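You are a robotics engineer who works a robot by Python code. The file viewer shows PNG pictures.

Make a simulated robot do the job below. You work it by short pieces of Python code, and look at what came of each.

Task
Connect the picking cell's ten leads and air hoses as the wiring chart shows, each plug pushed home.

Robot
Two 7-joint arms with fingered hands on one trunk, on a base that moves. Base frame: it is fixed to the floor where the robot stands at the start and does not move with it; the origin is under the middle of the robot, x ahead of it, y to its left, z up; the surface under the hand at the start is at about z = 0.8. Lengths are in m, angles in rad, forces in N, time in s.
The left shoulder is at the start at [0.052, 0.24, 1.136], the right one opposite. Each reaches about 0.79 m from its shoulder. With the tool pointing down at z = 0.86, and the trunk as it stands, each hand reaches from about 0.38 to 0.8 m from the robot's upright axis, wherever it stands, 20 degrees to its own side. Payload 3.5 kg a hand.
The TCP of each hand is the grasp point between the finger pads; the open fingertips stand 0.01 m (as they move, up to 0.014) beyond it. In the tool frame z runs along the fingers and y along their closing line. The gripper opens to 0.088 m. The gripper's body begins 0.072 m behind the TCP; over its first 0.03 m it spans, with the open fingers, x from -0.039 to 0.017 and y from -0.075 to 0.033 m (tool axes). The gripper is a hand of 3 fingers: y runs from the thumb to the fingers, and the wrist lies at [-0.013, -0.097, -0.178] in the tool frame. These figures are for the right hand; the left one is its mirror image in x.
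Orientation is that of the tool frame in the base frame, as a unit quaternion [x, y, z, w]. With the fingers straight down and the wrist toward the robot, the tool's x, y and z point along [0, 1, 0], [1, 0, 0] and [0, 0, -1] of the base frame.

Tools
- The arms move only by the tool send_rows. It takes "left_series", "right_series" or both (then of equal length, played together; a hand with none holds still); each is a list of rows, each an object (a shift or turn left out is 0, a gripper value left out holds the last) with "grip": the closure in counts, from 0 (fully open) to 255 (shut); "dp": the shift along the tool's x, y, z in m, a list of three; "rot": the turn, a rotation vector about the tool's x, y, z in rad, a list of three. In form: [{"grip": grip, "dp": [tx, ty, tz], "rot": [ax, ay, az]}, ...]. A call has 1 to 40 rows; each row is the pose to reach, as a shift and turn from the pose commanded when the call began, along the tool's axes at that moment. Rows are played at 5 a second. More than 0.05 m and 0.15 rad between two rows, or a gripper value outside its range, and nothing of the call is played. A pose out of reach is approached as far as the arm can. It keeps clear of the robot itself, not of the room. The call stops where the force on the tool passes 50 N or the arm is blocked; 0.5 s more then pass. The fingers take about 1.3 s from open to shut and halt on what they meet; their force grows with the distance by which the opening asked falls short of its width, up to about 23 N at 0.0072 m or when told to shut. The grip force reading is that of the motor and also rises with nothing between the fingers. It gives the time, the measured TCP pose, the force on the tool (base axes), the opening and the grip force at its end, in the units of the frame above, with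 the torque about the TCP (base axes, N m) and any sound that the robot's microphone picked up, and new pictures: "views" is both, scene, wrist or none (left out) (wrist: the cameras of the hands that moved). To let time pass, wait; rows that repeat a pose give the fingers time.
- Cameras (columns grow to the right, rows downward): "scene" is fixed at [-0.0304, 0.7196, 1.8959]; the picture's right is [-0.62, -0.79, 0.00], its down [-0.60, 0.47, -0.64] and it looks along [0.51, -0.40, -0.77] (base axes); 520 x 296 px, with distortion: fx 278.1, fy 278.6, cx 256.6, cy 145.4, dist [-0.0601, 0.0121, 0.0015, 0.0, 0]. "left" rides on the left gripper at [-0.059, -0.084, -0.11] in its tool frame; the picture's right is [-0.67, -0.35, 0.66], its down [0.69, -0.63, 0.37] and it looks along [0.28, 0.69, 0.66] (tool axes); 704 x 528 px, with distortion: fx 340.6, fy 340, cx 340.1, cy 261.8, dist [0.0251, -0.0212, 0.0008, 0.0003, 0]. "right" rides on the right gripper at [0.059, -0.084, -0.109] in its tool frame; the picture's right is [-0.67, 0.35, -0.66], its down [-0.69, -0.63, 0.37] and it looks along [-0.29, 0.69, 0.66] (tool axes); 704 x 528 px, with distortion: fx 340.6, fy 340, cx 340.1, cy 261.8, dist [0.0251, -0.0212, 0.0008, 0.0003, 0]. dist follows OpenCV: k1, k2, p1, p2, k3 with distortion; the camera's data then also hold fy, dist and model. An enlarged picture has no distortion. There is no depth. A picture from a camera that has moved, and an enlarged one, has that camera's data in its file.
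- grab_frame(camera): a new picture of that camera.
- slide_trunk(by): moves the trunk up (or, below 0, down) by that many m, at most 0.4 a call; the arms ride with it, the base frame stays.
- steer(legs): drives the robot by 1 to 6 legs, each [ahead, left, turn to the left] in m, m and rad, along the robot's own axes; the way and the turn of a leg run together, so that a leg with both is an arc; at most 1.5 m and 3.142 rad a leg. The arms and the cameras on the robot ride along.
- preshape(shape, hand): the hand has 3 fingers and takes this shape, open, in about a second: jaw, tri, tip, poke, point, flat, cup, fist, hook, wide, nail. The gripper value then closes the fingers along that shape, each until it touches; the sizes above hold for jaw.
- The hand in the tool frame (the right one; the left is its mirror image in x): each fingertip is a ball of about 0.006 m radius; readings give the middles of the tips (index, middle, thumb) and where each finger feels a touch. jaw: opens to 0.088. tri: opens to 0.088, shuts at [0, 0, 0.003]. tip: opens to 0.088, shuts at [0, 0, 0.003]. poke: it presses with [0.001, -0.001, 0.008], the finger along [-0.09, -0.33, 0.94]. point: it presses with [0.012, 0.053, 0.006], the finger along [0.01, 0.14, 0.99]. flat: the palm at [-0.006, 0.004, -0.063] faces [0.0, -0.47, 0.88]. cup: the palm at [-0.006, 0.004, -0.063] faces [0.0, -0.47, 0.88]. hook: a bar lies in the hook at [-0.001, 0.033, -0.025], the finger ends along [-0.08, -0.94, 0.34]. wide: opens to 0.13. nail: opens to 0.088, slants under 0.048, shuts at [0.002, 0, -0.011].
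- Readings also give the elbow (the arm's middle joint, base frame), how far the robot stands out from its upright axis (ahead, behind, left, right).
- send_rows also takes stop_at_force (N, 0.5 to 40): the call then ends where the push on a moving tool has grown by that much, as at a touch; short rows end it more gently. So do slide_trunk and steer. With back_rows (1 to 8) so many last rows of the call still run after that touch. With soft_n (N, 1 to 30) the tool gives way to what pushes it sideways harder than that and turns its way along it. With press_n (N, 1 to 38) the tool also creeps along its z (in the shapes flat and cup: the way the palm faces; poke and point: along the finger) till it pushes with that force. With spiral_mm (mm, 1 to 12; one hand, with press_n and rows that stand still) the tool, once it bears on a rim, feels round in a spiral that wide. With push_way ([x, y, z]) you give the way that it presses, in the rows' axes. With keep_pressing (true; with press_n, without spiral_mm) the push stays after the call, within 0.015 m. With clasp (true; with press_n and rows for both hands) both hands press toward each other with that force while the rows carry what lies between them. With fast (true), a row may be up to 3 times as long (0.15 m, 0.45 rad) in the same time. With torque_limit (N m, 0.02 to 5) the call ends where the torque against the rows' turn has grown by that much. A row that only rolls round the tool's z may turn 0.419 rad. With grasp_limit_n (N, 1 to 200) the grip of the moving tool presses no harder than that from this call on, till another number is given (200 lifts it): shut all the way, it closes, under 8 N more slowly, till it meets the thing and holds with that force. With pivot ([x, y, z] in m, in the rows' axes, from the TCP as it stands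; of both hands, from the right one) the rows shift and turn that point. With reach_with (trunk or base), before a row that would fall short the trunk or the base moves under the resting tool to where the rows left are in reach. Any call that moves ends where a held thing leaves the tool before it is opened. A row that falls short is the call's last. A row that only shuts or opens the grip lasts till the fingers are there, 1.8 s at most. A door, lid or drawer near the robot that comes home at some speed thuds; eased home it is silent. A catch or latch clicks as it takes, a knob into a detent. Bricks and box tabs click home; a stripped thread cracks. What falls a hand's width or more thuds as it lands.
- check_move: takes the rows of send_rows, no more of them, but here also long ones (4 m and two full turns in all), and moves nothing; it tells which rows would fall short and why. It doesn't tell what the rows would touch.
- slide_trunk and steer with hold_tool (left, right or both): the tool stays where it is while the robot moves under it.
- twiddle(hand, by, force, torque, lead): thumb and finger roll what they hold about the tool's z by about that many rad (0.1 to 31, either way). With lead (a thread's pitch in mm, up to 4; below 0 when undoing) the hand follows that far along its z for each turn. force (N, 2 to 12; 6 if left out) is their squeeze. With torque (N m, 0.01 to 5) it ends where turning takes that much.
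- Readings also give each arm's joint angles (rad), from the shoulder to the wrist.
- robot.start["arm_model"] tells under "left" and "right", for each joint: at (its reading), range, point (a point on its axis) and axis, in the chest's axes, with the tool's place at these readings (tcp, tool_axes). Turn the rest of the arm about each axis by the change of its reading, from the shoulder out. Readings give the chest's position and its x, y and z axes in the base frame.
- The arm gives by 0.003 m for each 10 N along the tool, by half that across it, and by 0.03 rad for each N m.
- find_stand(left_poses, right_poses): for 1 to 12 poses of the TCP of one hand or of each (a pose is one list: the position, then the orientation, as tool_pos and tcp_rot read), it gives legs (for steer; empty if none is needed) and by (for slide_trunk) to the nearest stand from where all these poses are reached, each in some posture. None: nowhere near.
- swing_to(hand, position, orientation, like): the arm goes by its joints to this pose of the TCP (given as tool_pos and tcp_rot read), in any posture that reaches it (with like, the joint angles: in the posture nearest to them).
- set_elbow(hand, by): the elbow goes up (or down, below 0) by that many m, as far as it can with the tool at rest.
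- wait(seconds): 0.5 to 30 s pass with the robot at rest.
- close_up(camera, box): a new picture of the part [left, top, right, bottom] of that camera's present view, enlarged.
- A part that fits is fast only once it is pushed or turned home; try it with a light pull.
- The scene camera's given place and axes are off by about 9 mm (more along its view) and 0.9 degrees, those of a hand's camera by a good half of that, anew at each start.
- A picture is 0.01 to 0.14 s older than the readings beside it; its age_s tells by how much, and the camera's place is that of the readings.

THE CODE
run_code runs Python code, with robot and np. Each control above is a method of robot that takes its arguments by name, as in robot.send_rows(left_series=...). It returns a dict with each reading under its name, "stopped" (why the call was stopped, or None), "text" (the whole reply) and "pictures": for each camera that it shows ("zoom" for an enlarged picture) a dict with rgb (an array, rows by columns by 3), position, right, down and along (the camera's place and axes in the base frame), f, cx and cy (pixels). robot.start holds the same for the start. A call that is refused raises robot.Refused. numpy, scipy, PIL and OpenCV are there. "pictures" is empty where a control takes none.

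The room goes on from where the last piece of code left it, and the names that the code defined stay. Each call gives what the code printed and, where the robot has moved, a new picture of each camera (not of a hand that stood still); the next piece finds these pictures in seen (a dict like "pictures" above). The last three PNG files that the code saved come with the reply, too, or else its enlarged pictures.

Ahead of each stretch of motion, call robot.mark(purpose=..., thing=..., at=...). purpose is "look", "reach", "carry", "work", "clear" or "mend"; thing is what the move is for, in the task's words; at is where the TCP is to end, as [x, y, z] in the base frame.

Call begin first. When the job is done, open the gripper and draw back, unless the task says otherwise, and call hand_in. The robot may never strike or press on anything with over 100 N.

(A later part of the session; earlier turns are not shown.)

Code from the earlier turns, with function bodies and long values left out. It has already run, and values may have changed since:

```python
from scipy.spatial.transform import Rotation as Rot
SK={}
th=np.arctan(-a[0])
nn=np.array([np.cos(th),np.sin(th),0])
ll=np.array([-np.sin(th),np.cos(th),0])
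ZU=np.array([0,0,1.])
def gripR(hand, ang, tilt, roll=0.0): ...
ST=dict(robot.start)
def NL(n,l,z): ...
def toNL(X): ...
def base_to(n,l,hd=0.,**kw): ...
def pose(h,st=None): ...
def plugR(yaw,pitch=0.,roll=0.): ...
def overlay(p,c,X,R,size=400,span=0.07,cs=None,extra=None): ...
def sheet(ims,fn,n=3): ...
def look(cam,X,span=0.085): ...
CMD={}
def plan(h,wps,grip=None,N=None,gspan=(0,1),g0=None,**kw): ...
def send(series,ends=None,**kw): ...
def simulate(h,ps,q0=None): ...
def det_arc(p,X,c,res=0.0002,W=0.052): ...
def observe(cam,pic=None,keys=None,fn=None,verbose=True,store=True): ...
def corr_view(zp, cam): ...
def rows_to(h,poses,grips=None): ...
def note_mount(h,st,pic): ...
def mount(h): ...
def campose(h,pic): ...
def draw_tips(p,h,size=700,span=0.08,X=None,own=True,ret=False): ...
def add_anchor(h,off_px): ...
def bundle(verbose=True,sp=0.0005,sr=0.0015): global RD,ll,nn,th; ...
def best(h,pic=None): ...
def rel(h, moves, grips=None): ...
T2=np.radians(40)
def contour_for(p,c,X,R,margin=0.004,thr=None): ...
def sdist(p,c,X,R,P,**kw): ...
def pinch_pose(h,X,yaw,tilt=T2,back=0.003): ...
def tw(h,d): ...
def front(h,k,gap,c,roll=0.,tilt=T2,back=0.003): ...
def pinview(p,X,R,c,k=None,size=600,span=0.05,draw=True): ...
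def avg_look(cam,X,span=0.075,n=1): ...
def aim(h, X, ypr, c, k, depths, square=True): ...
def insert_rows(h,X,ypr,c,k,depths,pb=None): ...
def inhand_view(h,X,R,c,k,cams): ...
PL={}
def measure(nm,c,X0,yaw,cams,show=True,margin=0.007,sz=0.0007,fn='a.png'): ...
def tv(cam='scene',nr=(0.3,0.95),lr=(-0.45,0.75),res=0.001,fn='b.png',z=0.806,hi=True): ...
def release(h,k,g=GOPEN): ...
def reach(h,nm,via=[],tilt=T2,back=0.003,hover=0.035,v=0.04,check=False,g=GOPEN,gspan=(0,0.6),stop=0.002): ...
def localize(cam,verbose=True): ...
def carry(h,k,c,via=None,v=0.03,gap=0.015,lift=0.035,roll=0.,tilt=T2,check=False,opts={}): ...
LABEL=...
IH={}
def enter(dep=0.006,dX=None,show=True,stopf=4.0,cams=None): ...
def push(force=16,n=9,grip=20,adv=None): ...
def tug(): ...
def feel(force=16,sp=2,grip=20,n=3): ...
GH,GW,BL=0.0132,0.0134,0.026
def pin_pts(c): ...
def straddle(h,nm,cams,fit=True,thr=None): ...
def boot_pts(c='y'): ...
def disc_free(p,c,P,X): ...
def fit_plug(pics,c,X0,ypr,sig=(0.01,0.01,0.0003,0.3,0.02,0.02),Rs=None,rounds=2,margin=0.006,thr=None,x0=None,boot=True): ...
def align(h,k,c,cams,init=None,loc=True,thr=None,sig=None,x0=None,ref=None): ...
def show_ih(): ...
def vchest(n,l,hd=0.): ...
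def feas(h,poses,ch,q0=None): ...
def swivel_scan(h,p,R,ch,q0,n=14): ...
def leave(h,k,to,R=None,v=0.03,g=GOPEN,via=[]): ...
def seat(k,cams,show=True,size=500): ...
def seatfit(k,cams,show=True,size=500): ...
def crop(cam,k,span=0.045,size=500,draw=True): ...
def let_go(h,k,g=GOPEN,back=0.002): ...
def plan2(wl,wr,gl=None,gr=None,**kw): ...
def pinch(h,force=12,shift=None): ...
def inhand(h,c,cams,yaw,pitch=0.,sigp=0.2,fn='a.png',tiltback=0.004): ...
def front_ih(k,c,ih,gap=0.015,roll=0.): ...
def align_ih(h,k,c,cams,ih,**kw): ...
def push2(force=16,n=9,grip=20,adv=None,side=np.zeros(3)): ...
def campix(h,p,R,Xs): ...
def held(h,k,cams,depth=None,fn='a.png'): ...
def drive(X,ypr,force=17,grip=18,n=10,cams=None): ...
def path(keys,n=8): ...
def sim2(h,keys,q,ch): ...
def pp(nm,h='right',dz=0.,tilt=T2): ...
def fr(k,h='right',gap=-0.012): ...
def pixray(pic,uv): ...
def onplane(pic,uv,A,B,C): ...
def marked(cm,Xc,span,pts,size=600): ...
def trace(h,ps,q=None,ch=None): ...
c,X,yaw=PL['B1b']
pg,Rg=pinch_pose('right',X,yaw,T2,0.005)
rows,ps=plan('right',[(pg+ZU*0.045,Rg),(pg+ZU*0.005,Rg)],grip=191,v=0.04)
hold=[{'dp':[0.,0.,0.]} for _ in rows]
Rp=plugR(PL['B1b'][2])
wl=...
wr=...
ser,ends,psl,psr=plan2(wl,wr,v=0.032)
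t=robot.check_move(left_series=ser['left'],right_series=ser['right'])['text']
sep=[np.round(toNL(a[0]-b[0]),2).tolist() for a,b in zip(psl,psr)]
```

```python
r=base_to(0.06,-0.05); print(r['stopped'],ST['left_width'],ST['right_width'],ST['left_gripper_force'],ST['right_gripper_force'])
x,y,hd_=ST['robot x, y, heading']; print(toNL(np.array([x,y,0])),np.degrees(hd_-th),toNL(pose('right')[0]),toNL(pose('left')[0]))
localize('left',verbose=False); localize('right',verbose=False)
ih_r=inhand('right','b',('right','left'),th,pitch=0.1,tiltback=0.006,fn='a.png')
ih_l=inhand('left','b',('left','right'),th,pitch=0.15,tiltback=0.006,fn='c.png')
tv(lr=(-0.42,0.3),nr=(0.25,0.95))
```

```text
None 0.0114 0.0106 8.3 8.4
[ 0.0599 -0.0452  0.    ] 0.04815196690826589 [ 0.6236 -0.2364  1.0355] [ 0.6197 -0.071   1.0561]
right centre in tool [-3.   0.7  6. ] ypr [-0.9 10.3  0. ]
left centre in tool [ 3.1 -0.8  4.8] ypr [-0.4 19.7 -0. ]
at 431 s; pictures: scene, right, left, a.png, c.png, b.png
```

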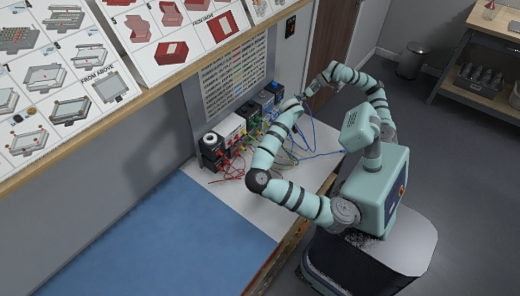

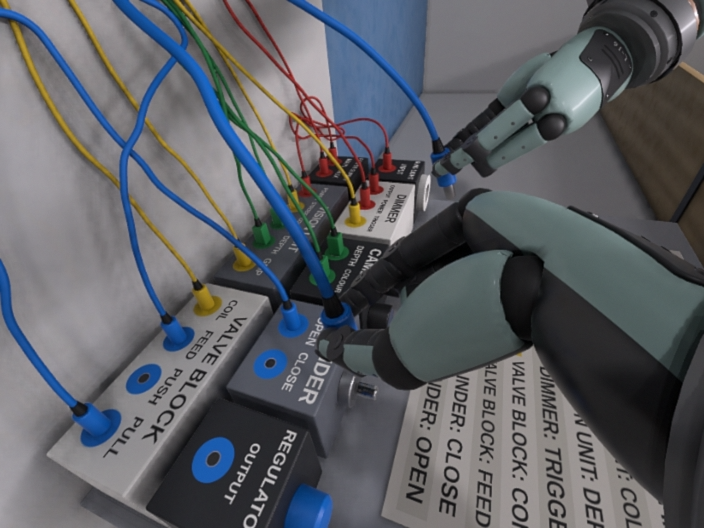

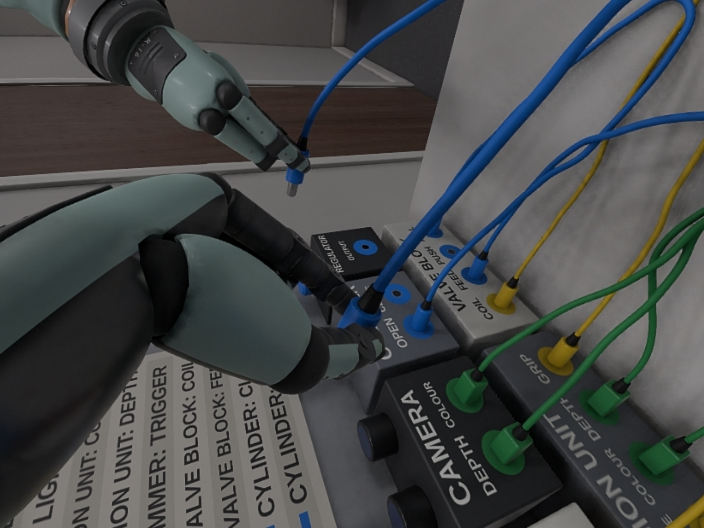

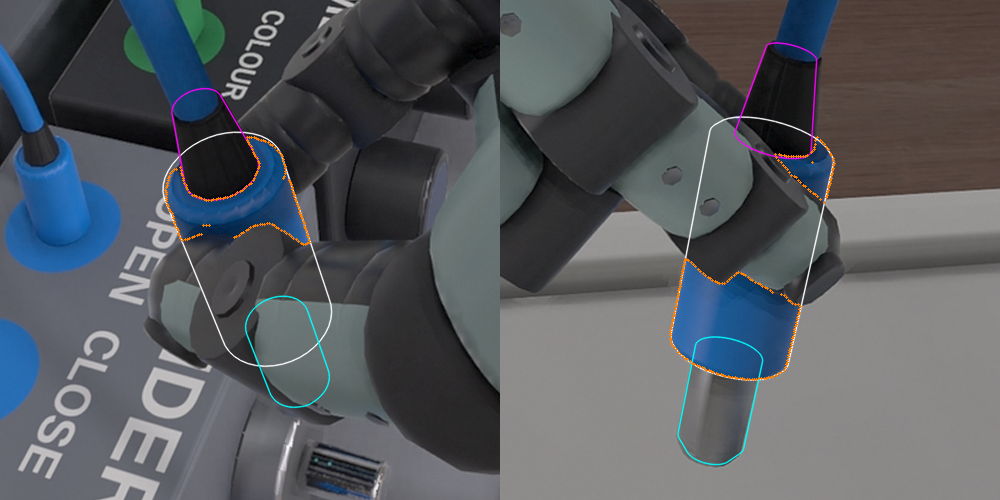

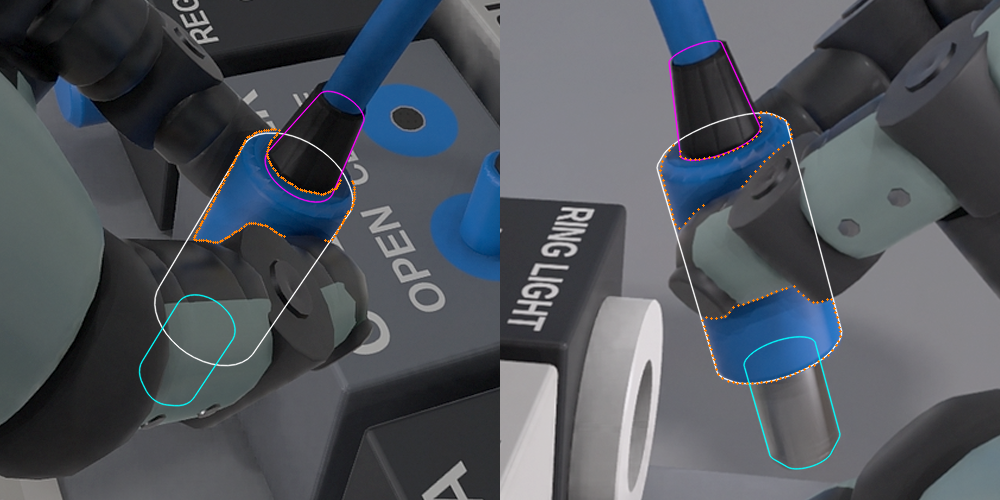

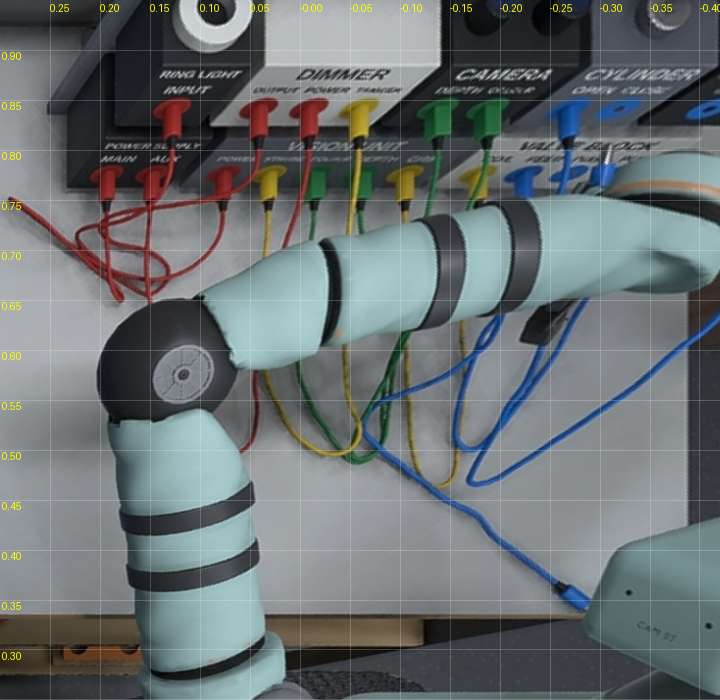

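```python
for c_ in [(0.62,-0.09,1.05,-8,40),(0.63,-0.1,1.04,-8,30),(0.64,-0.1,1.04,-12,30),(0.62,-0.11,1.05,-10,30),(0.62,-0.11,1.05,0,30),(0.62,-0.11,1.05,-10,35)]:
    print(c_,campix('left',NL(*c_[:3]),gripR('left',th+np.radians(c_[3]),np.radians(c_[4])),[SK['B_PUSH'],SK['B_PUSH']-nn*0.045]))
pf,Rf=front_ih('B_PUSH','b',ih_r,gap=0.017); print(toNL(pf),np.degrees(np.arccos(-Rf[2,2])))
CMD['right']=best('right'); rows,ps=plan('right',[(NL(0.655,-0.243,0.885),Rf),(pf,Rf)],v=0.03); print(robot.check_move(right_series=rows)['text']); trace('right',ps); CMD.clear()
ims=measure('B2b','b',NL(0.351,-0.272,0.808),th+np.radians(-128),('scene',))
```

```text
(0.62, -0.09, 1.05, -8, 40) ([(459, 289), (468, 257)], array([0.518, 0.009, 1.096]))
(0.63, -0.1, 1.04, -8, 30) ([(431, 313), (444, 281)], array([ 0.537, -0.002,  1.105]))
(0.64, -0.1, 1.04, -12, 30) ([(435, 317), (447, 283)], array([0.554, 0.004, 1.105]))
(0.62, -0.11, 1.05, -10, 30) ([(441, 330), (454, 298)], array([ 0.531, -0.009,  1.115]))
(0.62, -0.11, 1.05, 0, 30) ([(436, 302), (453, 273)], array([ 0.514, -0.026,  1.115]))
(0.62, -0.11, 1.05, -10, 35) ([(456, 318), (468, 285)], array([ 0.525, -0.008,  1.105]))
[ 0.7072 -0.2405  0.842 ] 29.55992267161888
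every row is in reach
right fingertips at the last pose, as now bent (base frame): [[0.743, -0.05, 0.839], [0.728, -0.068, 0.889], [0.748, -0.071, 0.84]]
right q [1.28, 1.15, -0.65, 1.66, 1.99, -1.23, -0.75] elbow [0.4, -0.5, 0.94] q4 1.66..1.97 zmin 0.94 emax 0.0002
B2b NL [ 0.352 -0.272  0.808] yaw rel -125.6
at 431 s; pictures: scene, a.png
```

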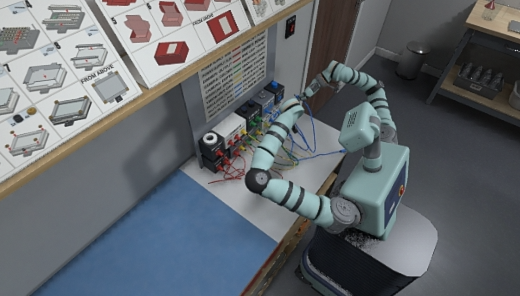

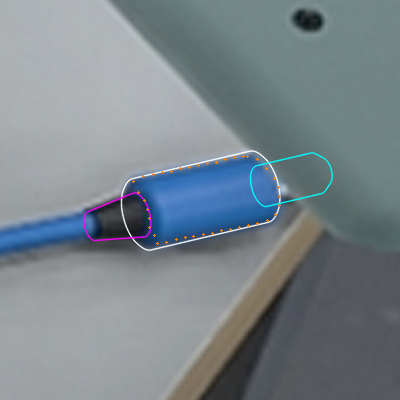

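```python
CMD['left']=best('left'); CMD['right']=best('right')
wl=[(NL(0.62,-0.09,1.04),gripR('left',th+np.radians(-8),T2))]
wr=[(NL(0.655,-0.243,0.89),gripR('right',th,np.radians(37))),(pf,Rf)]
ser,ends,psl,psr=plan2(wl,wr,v=0.03)
t=robot.check_move(left_series=ser['left'],right_series=ser['right'])['text']; print(len(ser['left']),t)
robot.mark(purpose='carry',thing='blue air hose plug to '+LABEL['B_PUSH'],at=[float(v) for v in pf])
r=send(ser,ends,grasp_limit_n=16)
align_ih('right','B_PUSH','b',('right','left'),ih_r,sig=(0.003,0.002,0.002,0.06,0.12,0.01))
```

```text
9 every row is in reach
left fingertips at the last pose, as now bent (base frame): [[0.626, 0.055, 1.037], [0.597, 0.064, 1.082], [0.623, 0.076, 1.038]]
right fingertips at the last pose, as now bent (base frame): [[0.743, -0.05, 0.839], [0.728, -0.068, 0.889], [0.748, -0.071, 0.84]]
left t 433.2 stop None NL [ 0.6208 -0.0883  1.0399] F [ 0.2 -0.5  0.1] w 0.0121 gf 6.8 elbow [0.47 0.29 1.09] q [ 2.08  0.9  -1.02  1.8   1.87 -1.24 -0.11]
   > left_touch: [[0.0001, 0.0072, 0.0031], -, [-0.0005, -0.0075, 0.0019]]
   > right_touch: [[0.0005, 0.0068, 0.0028], -, [-0.0001, -0.007, 0.002]]
   > left joints allow a turn about the tool's z of: [1.92, -1.92]
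   > right joints allow a turn about the tool's z of: [3.665, -3.491]
   err [ 0.8  1.7 -0.1] [ 5.  -2.1  0.9]
right t 433.2 stop None NL [ 0.707  -0.2407  0.8425] F [-0.1  0.3  0.4] w 0.0098 gf 6.9 elbow [ 0.4  -0.5   0.94] q [ 1.28  1.16 -0.64  1.67  1.99 -1.23 -0.75]
   > left_touch: [[0.0001, 0.0072, 0.0031], -, [-0.0005, -0.0075, 0.0019]]
   > right_touch: [[0.0005, 0.0068, 0.0028], -, [-0.0001, -0.007, 0.002]]
   > left joints allow a turn about the tool's z of: [1.92, -1.92]
   > right joints allow a turn about the tool's z of: [3.665, -3.491]
   err [-0.2 -0.2  0.5] [ 1.7 -1.1  1.2]
localize right ['RL_IN', 'PS_MAIN', 'PS_AUX', 'D_TRIG', 'V_POW', 'V_STR', 'V_COL', 'V_DEP', 'V_GRIP', 'B_PUSH', 'B_PULL'] [-0.   0.9 -0.1 -0.3  0.8  0.6] cost 6.7
localize left ['V_DEP', 'V_GRIP', 'C_DEP', 'C_COL', 'B_COIL', 'B_FEED', 'B_PUSH', 'B_PULL', 'Y_OPEN', 'Y_CLOSE', 'R_OUT'] [ 0.1  0.2  0.6  0.3 -0.2  0.4] cost 2.4
in hand: centre-TCP [ 7.3 -0.1 -2.8] ypr [-0.7 -0.2  0. ] tip-socket [-15.6  -1.1   0.7]
at 434 s; pictures: scene, right, left, a.png
```

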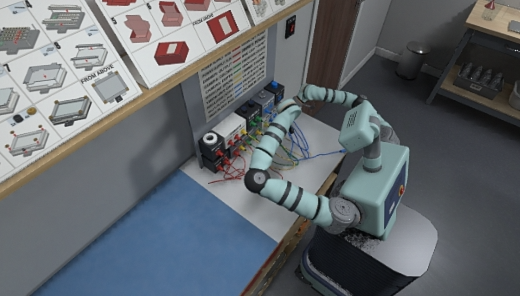

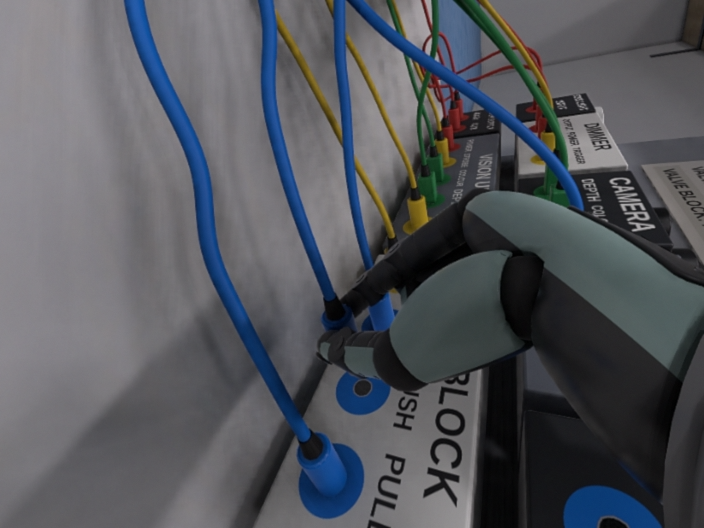

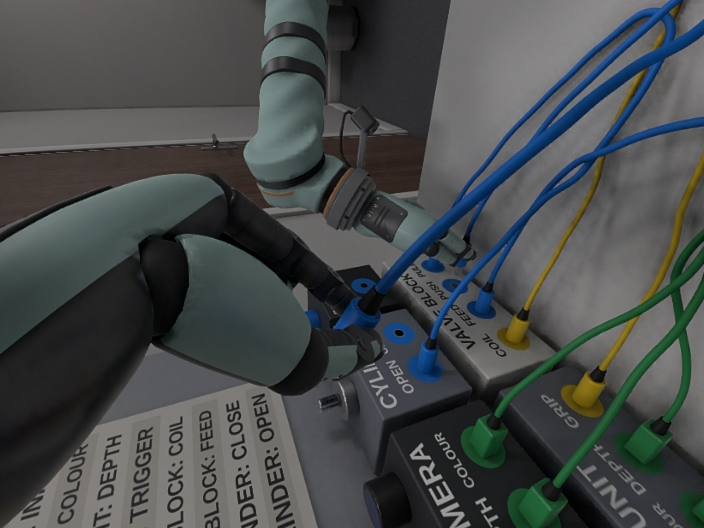

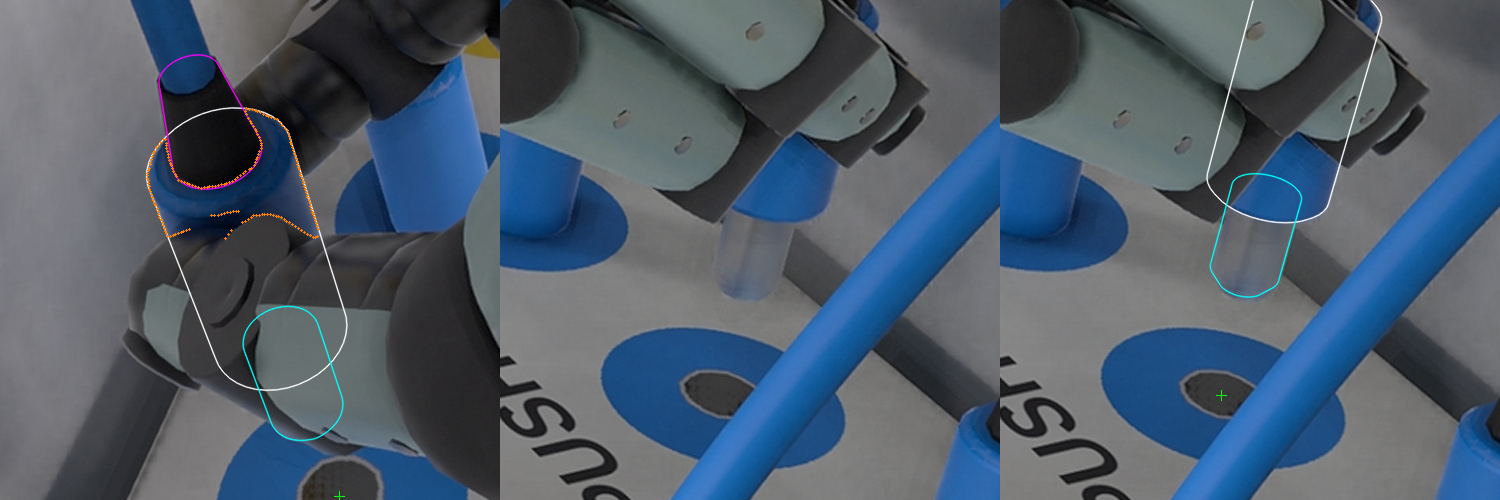

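```python
r=enter(dep=0.008,show=False)
X,ypr=held('right','B_PUSH',('right','left'))
```

```text
right t 436.0 stop None NL [ 0.7294 -0.2408  0.8416] F [-2.1  0.3 -0.1] w 0.0124 gf 15.0 elbow [ 0.41 -0.49  0.94] q [ 1.32  1.1  -0.65  1.56  2.02 -1.27 -0.81]
   > left_touch: [[-0.0007, 0.0072, 0.0033], -, [0.0007, -0.0073, 0.0012]]
   > right_touch: [[0.001, 0.0077, 0.0028], -, [0.0012, -0.007, 0.0017]]
   > right joints allow a turn about the tool's z of: [3.665, -3.491]
tip now [ 6.6 -1.5  0.2] tips [0.0018, 0.01, 0.003] [0.0008, -0.0106, 0.0017]
B_PUSH shoulder - socket [-4.3  3.7 -0.4] tip [9.6 2.5 0.1] ypr [-5.   2.2 -0. ]
at 438 s; pictures: scene, right, a.png
```

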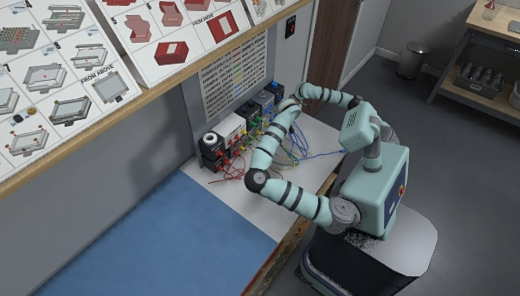

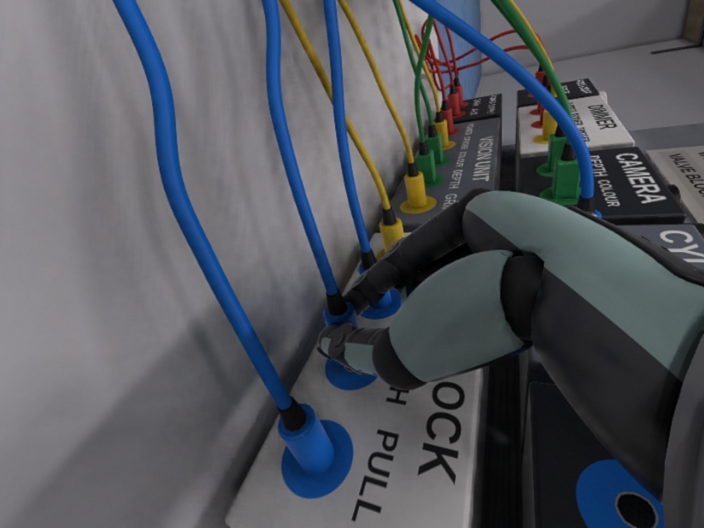

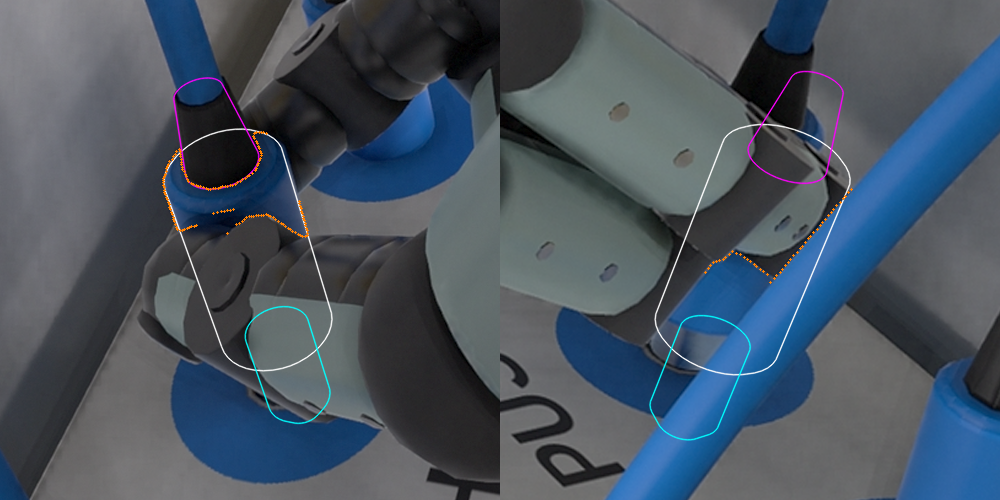

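```python
k='B_PUSH'; X0=SK[k]-nn*(BL/2+0.0094); pic=corr_view(look('right',X0,0.075),'right')
X,ypr,cs=fit_plug([pic],'b',X0,(th,0,0),sig=(0.0006,0.0012,0.0012,0.05,0.05,0.01),Rs=plugR(th),rounds=3,margin=0.003); Rp=plugR(*ypr)
print('shoulder',np.round(toNL(X+Rp[:,0]*BL/2-SK[k])*1000,1),'tip',np.round(toNL(X+Rp[:,0]*(BL/2+0.014)-SK[k])*1000,1),np.round(np.degrees(ypr-[th,0,0]),1))
pl=corr_view(look('left',X0,0.075),'left')
sheet([overlay(pic,'b',X,Rp,500,0.06,cs=cs[0]),overlay(pl,'b',X,Rp,500,0.06),overlay(pl,'b',X0,plugR(th),500,0.06)],'a.png')
```

```text
shoulder [-9.3  0.9  1.1] tip [4.7 0.5 0.7] [-1.7 -1.8  0. ]
at 438 s; pictures: a.png
```

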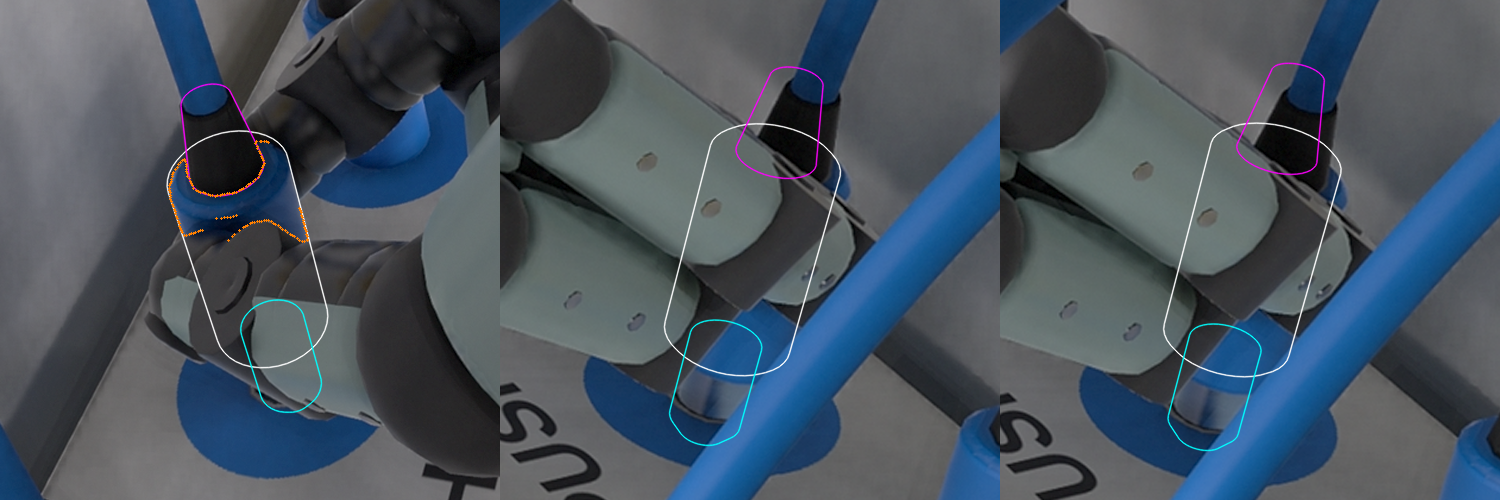

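```python
IH['depth']=0.0055
ok=push2(17,n=10,grip=17,side=-ll*0.0022-ZU*0.0009); print(ok)
localize('right',verbose=False); localize('left',verbose=False)
X0=SK[k]-nn*BL/2
sheet([overlay(corr_view(look(cm,X0,0.075),cm),'b',X0,plugR(th),500,0.06) for cm in ('right','left')],'a.png')
```

```text
right t 440.7 stop None NL [ 0.7453 -0.2422  0.8432] F [-7.5  0.   0. ] w 0.0091 gf 17.0 elbow [ 0.42 -0.48  0.94] q [ 1.35  1.05 -0.66  1.45  2.03 -1.3  -0.86]
   > left_mean force: [0.02, 0.03, -0.4]
   > left_touch: [[-0.0007, 0.0068, 0.0027], -, [0.0002, -0.0065, 0.002]]
   > right_mean force: [-9.58, -2.01, 0.53]
   > right_touch: [[0.0035, 0.0084, 0.0031], -, [0.0037, -0.0052, 0.0016]]
   > right joints allow a turn about the tool's z of: [3.84, -3.316]
   > heard: snap
TCP to face 11.3 tips [0.0029, 0.0076, 0.0028] [0.004, -0.0062, 0.0009]
True
at 441 s; pictures: scene, right, a.png
```

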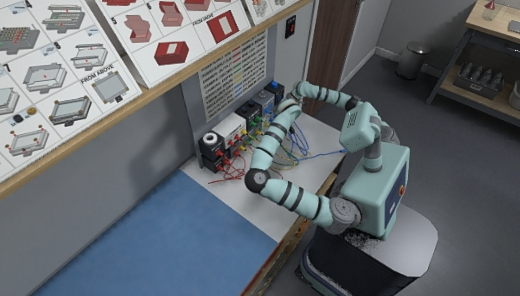

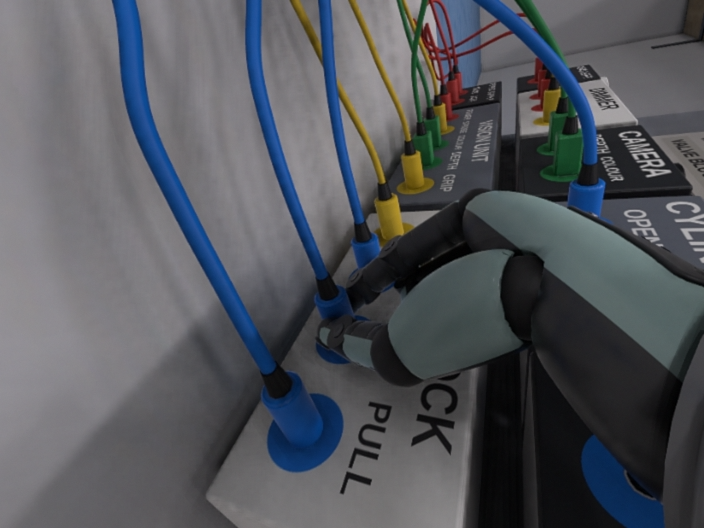

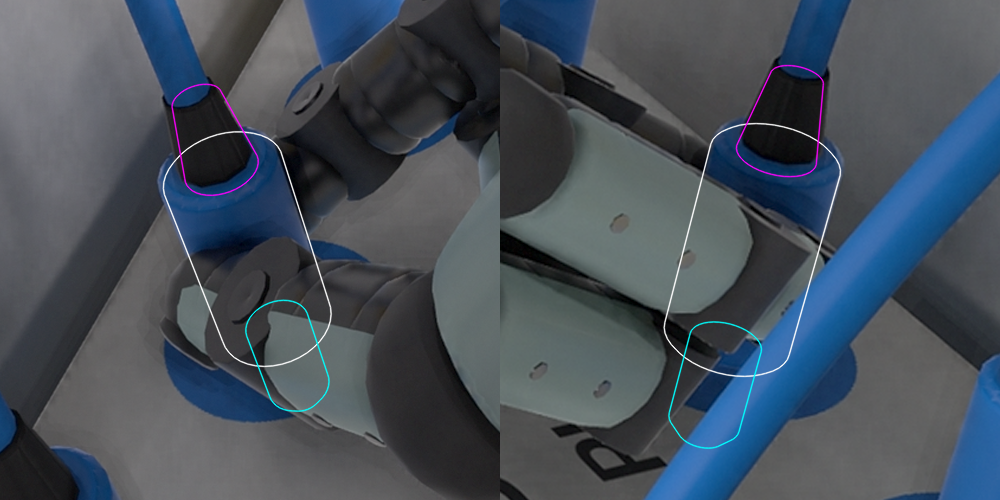

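```python
ims=seatfit('B_PUSH',('right','left'),show=False)
ims+=seatfit('B_FEED',('left',),show=False)+seatfit('B_PULL',('right',),show=False)
sheet(ims,'a.png',4)
```

```text
B_PUSH shoulder - socket [-1.5  1.6 -1.3] ypr [ 3.6 -1.9 -0. ]
B_FEED shoulder - socket [0.8 0.2 0.3] ypr [1.6 2.1 0. ]
B_PULL shoulder - socket [ 0.7 -0.2  0.3] ypr [-1.   1.9 -0. ]
at 441 s; pictures: a.png
```

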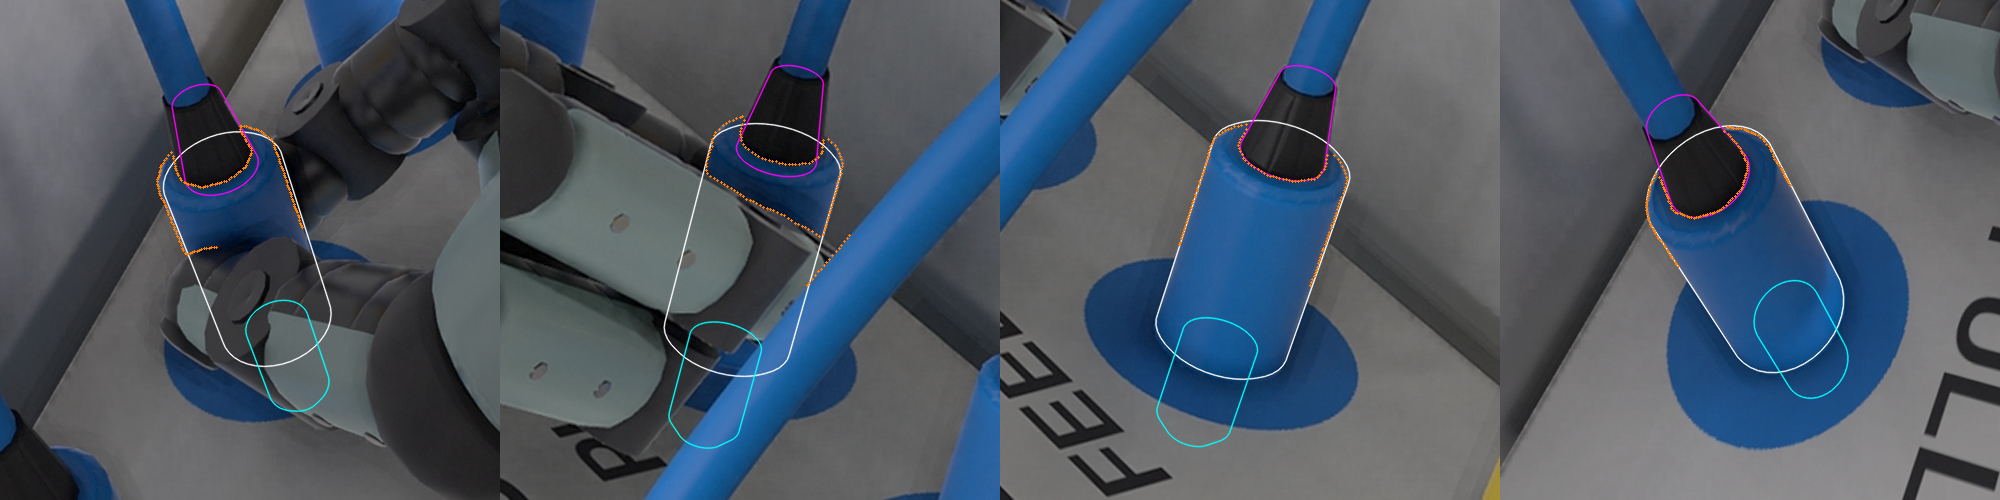

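```python
h='right'; p,R=best(h); Rn=gripR(h,th,np.radians(42)); w=Rot.from_matrix(Rn@R.T).as_rotvec()
spring=nn*0.002-ZU*0.0012
tgt=SK['B_PUSH']-nn*0.0245+ZU*0.0008-ll*0.0003; d=tgt-p-spring; print(toNL(d),np.degrees(np.linalg.norm(w)))
b=-nn*0.002
robot.mark(purpose='mend',thing='blue air hose plug in VALVE BLOCK: PUSH',at=[float(v) for v in tgt])
r=send({h:rel(h,[(b*0.7,w*0),(b,w*0),(b+(d-b)*0.4,w*0.35),(b+(d-b)*0.85,w*0.8),(d,w)],[225,196,196,196,196])})
localize('right',verbose=False); localize('left',verbose=False)
seatfit('B_PUSH',('right','left'))
p,R=best(h); print('tips vs socket',[np.round(toNL(p+R@np.array(t)-SK['B_PUSH'])*1000,1) for t in ST['right_fingertips']])
```

```text
[-0.0152  0.0017 -0.0019] 12.65478894110881
right t 443.1 stop None NL [ 0.7325 -0.2408  0.8377] F [-0.1  0.3  0.3] w 0.0222 gf 0.1 elbow [ 0.39 -0.5   0.92] q [ 1.18  1.13 -0.58  1.72  1.74 -1.03 -0.85]
   > left_touch: [[-0.0002, 0.0069, 0.003], -, [0.0, -0.0075, 0.0021]]
   > right joints allow a turn about the tool's z of: [2.618, -3.665]
B_PUSH shoulder - socket [-2.8 -3.2  1.5] ypr [-16.5  10.2  -0. ]
tips vs socket [array([-22.9,  14.1,  -2.2]), array([-46.1,  -4.5,  34.1]), array([-22.6, -18.4,  -1.7])]
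at 443 s; pictures: scene, right, a.png
```

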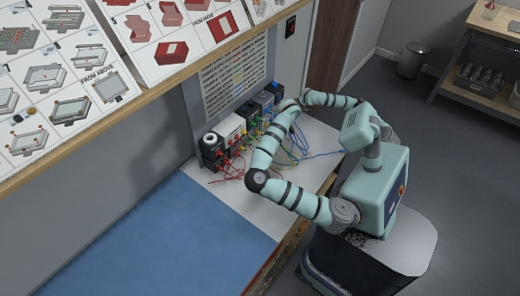

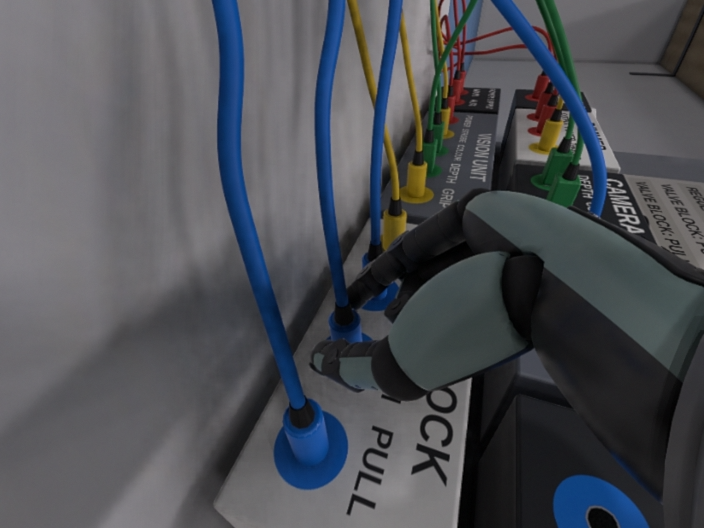

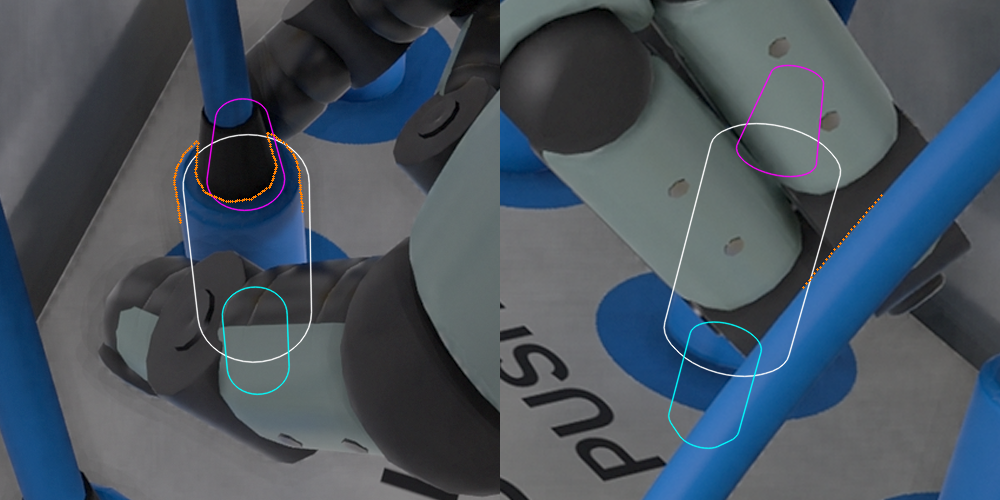

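```python
d=ll*0.0015+ZU*0.0006
r=send({h:rel(h,[d*0.7,d,d,d],[205,225,255,255])},grasp_limit_n=17)
robot.mark(purpose='work',thing='blue air hose plug into VALVE BLOCK: PUSH',at=[float(v) for v in SK['B_PUSH']-nn*0.022])
ok=push2(16,n=7,grip=18,adv=0.002,side=-ll*0.0003); print(ok)
localize('right',verbose=False); localize('left',verbose=False)
seatfit('B_PUSH',('right',),show=False); X0=SK['B_PUSH']-nn*BL/2
sheet([overlay(corr_view(look(cm,X0,0.075),cm),'b',X0,plugR(th),500,0.06) for cm in ('right','left')],'a.png')
p,R=best(h); print('tips vs socket',[np.round(toNL(p+R@np.array(t)-SK['B_PUSH'])*1000,1) for t in ST['right_fingertips']])
```

```text
right t 444.9 stop None NL [ 0.7322 -0.2389  0.8383] F [ 0.3 -1.5  0.4] w 0.014 gf 17.2 elbow [ 0.39 -0.51  0.92] q [ 1.18  1.12 -0.58  1.72  1.73 -1.03 -0.84]
   > left_mean force: [0.02, -0.4, -0.08]
   > left_touch: [[0.0005, 0.0071, 0.0028], -, [-0.0001, -0.0069, 0.002]]
   > right_mean force: [0.49, -1.27, 0.08]
   > right_touch: [[0.001, 0.0069, 0.0017], -, [0.0003, -0.0064, 0.0011]]
   > right joints allow a turn about the tool's z of: [2.618, -3.665]
right t 446.9 stop None NL [ 0.7445 -0.2408  0.8334] F [-7.5 -3.2 -7.2] w 0.0143 gf 18.6 elbow [ 0.4  -0.49  0.92] q [ 1.2   1.1  -0.59  1.67  1.74 -1.04 -0.88]
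   > left_mean force: [-0.04, 0.0, -0.48]
   > left_touch: [[0.0004, 0.0071, 0.003], -, [-0.0002, -0.0075, 0.0025]]
   > right_mean force: [-4.64, -4.87, -4.66]
   > right_touch: [[0.0042, 0.0048, -0.004], -, [0.0017, -0.0034, -0.004]]
   > right joints allow a turn about the tool's z of: [2.618, -3.665]
TCP to face 13.0 tips [0.005, 0.0036, -0.0004] [0.0036, -0.0051, 0.0]
False
B_PUSH shoulder - socket [0. 0. 0.] ypr [0. 0. 0.]
tips vs socket [array([-17. ,   2.6,  -7.7]), array([-41. ,  -2.9,  36.1]), array([-15.7,  -6.1,  -7.1])]
at 447 s; pictures: scene, right, a.png
```

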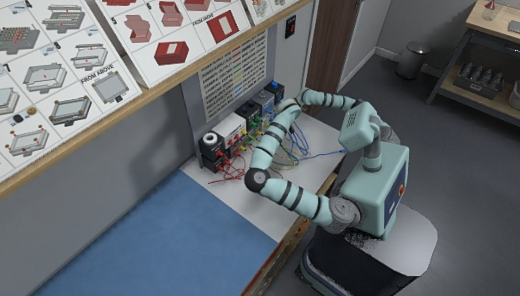

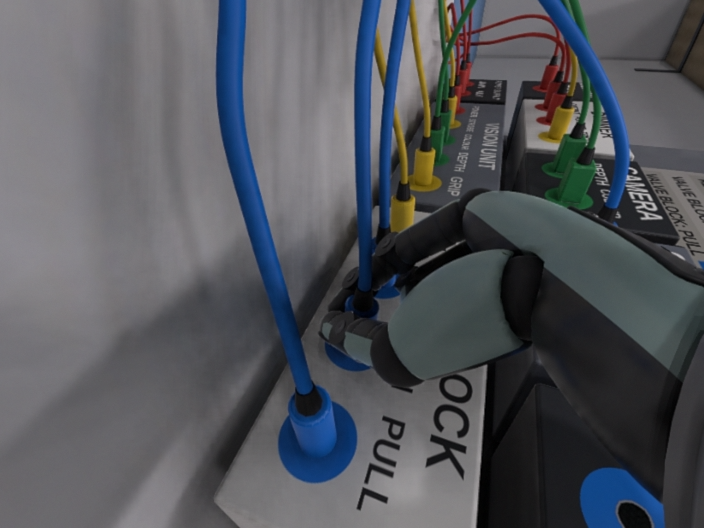

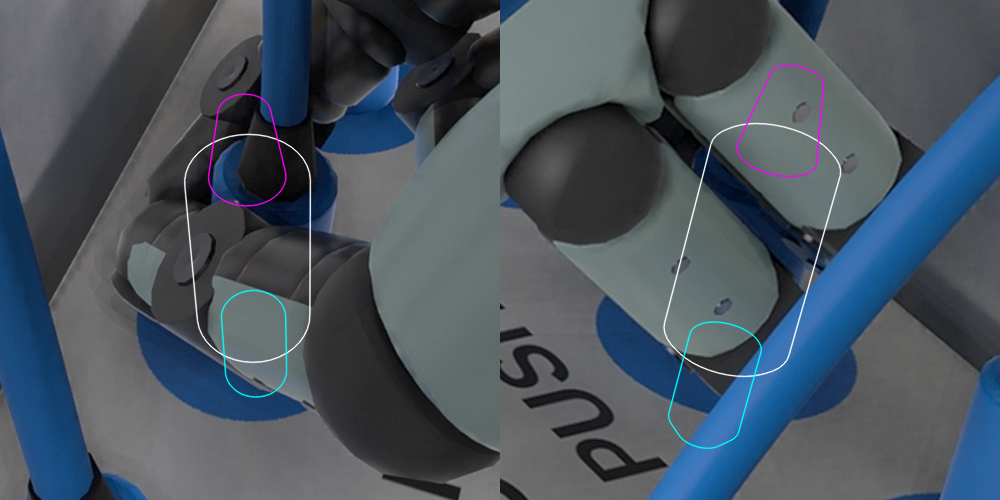

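```python
robot.mark(purpose='mend',thing='blue air hose plug in VALVE BLOCK: PUSH',at=[float(v) for v in SK['B_PUSH']-nn*0.037])
b=-nn*0.003-ZU*0.002
r=send({h:rel(h,[b*0.7,b,b,b-nn*0.008+ZU*0.002,b-nn*0.018+ZU*0.004,b-nn*0.024+ZU*0.005],[225,193,193,193,193,193])})
localize('right',verbose=False); localize('left',verbose=False)
seatfit('B_PUSH',('right',),show=False); X0=SK['B_PUSH']-nn*BL/2
sheet([overlay(corr_view(look(cm,X0,0.075),cm),'b',X0,plugR(th),500,0.06) for cm in ('right','left')],'a.png')
p,R=best(h); print('tips vs socket',[np.round(toNL(p+R@np.array(t)-SK['B_PUSH'])*1000,1) for t in ST['right_fingertips']])
```

```text
right t 448.9 stop None NL [ 0.7185 -0.2392  0.8411] F [-0.2  0.9  0.3] w 0.021 gf 0.0 elbow [ 0.38 -0.51  0.92] q [ 1.16  1.16 -0.57  1.79  1.72 -1.02 -0.8 ]
   > left_touch: [[-0.0004, 0.0075, 0.0032], -, [-0.0004, -0.0066, 0.0018]]
   > right joints allow a turn about the tool's z of: [2.618, -3.84]
B_PUSH shoulder - socket [0. 0. 0.] ypr [0. 0. 0.]
tips vs socket [array([-34.9,  16.7,   0.8]), array([-60.1,  -1.9,  37.3]), array([-36.7, -17.4,   1.3])]
at 449 s; pictures: scene, right, a.png
```

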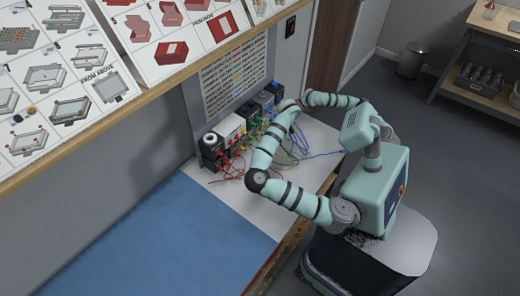

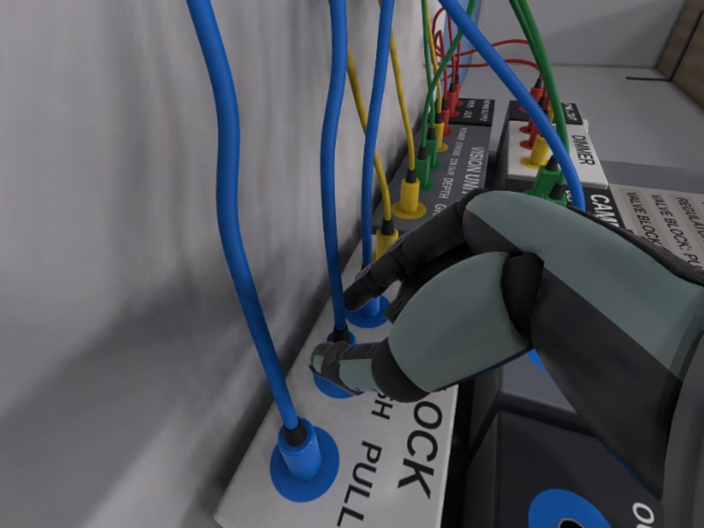

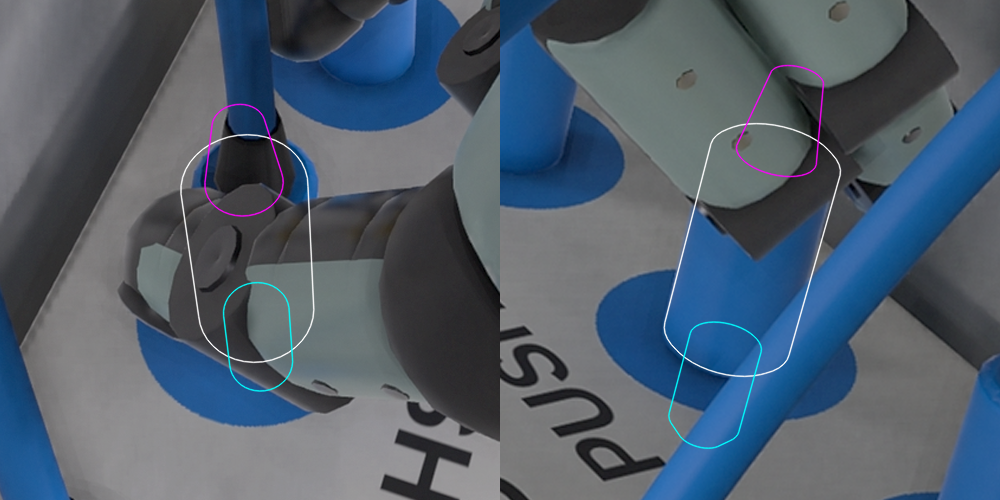

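```python
sheet([crop('left',k_,span=0.035,size=600) for k_ in ('B_PUSH','B_FEED','B_PULL')]+[crop('left',k_,span=0.035,size=600,draw=False) for k_ in ('B_PUSH','B_FEED','B_PULL')],'a.png',3)
```

```text
at 449 s; pictures: a.png
```

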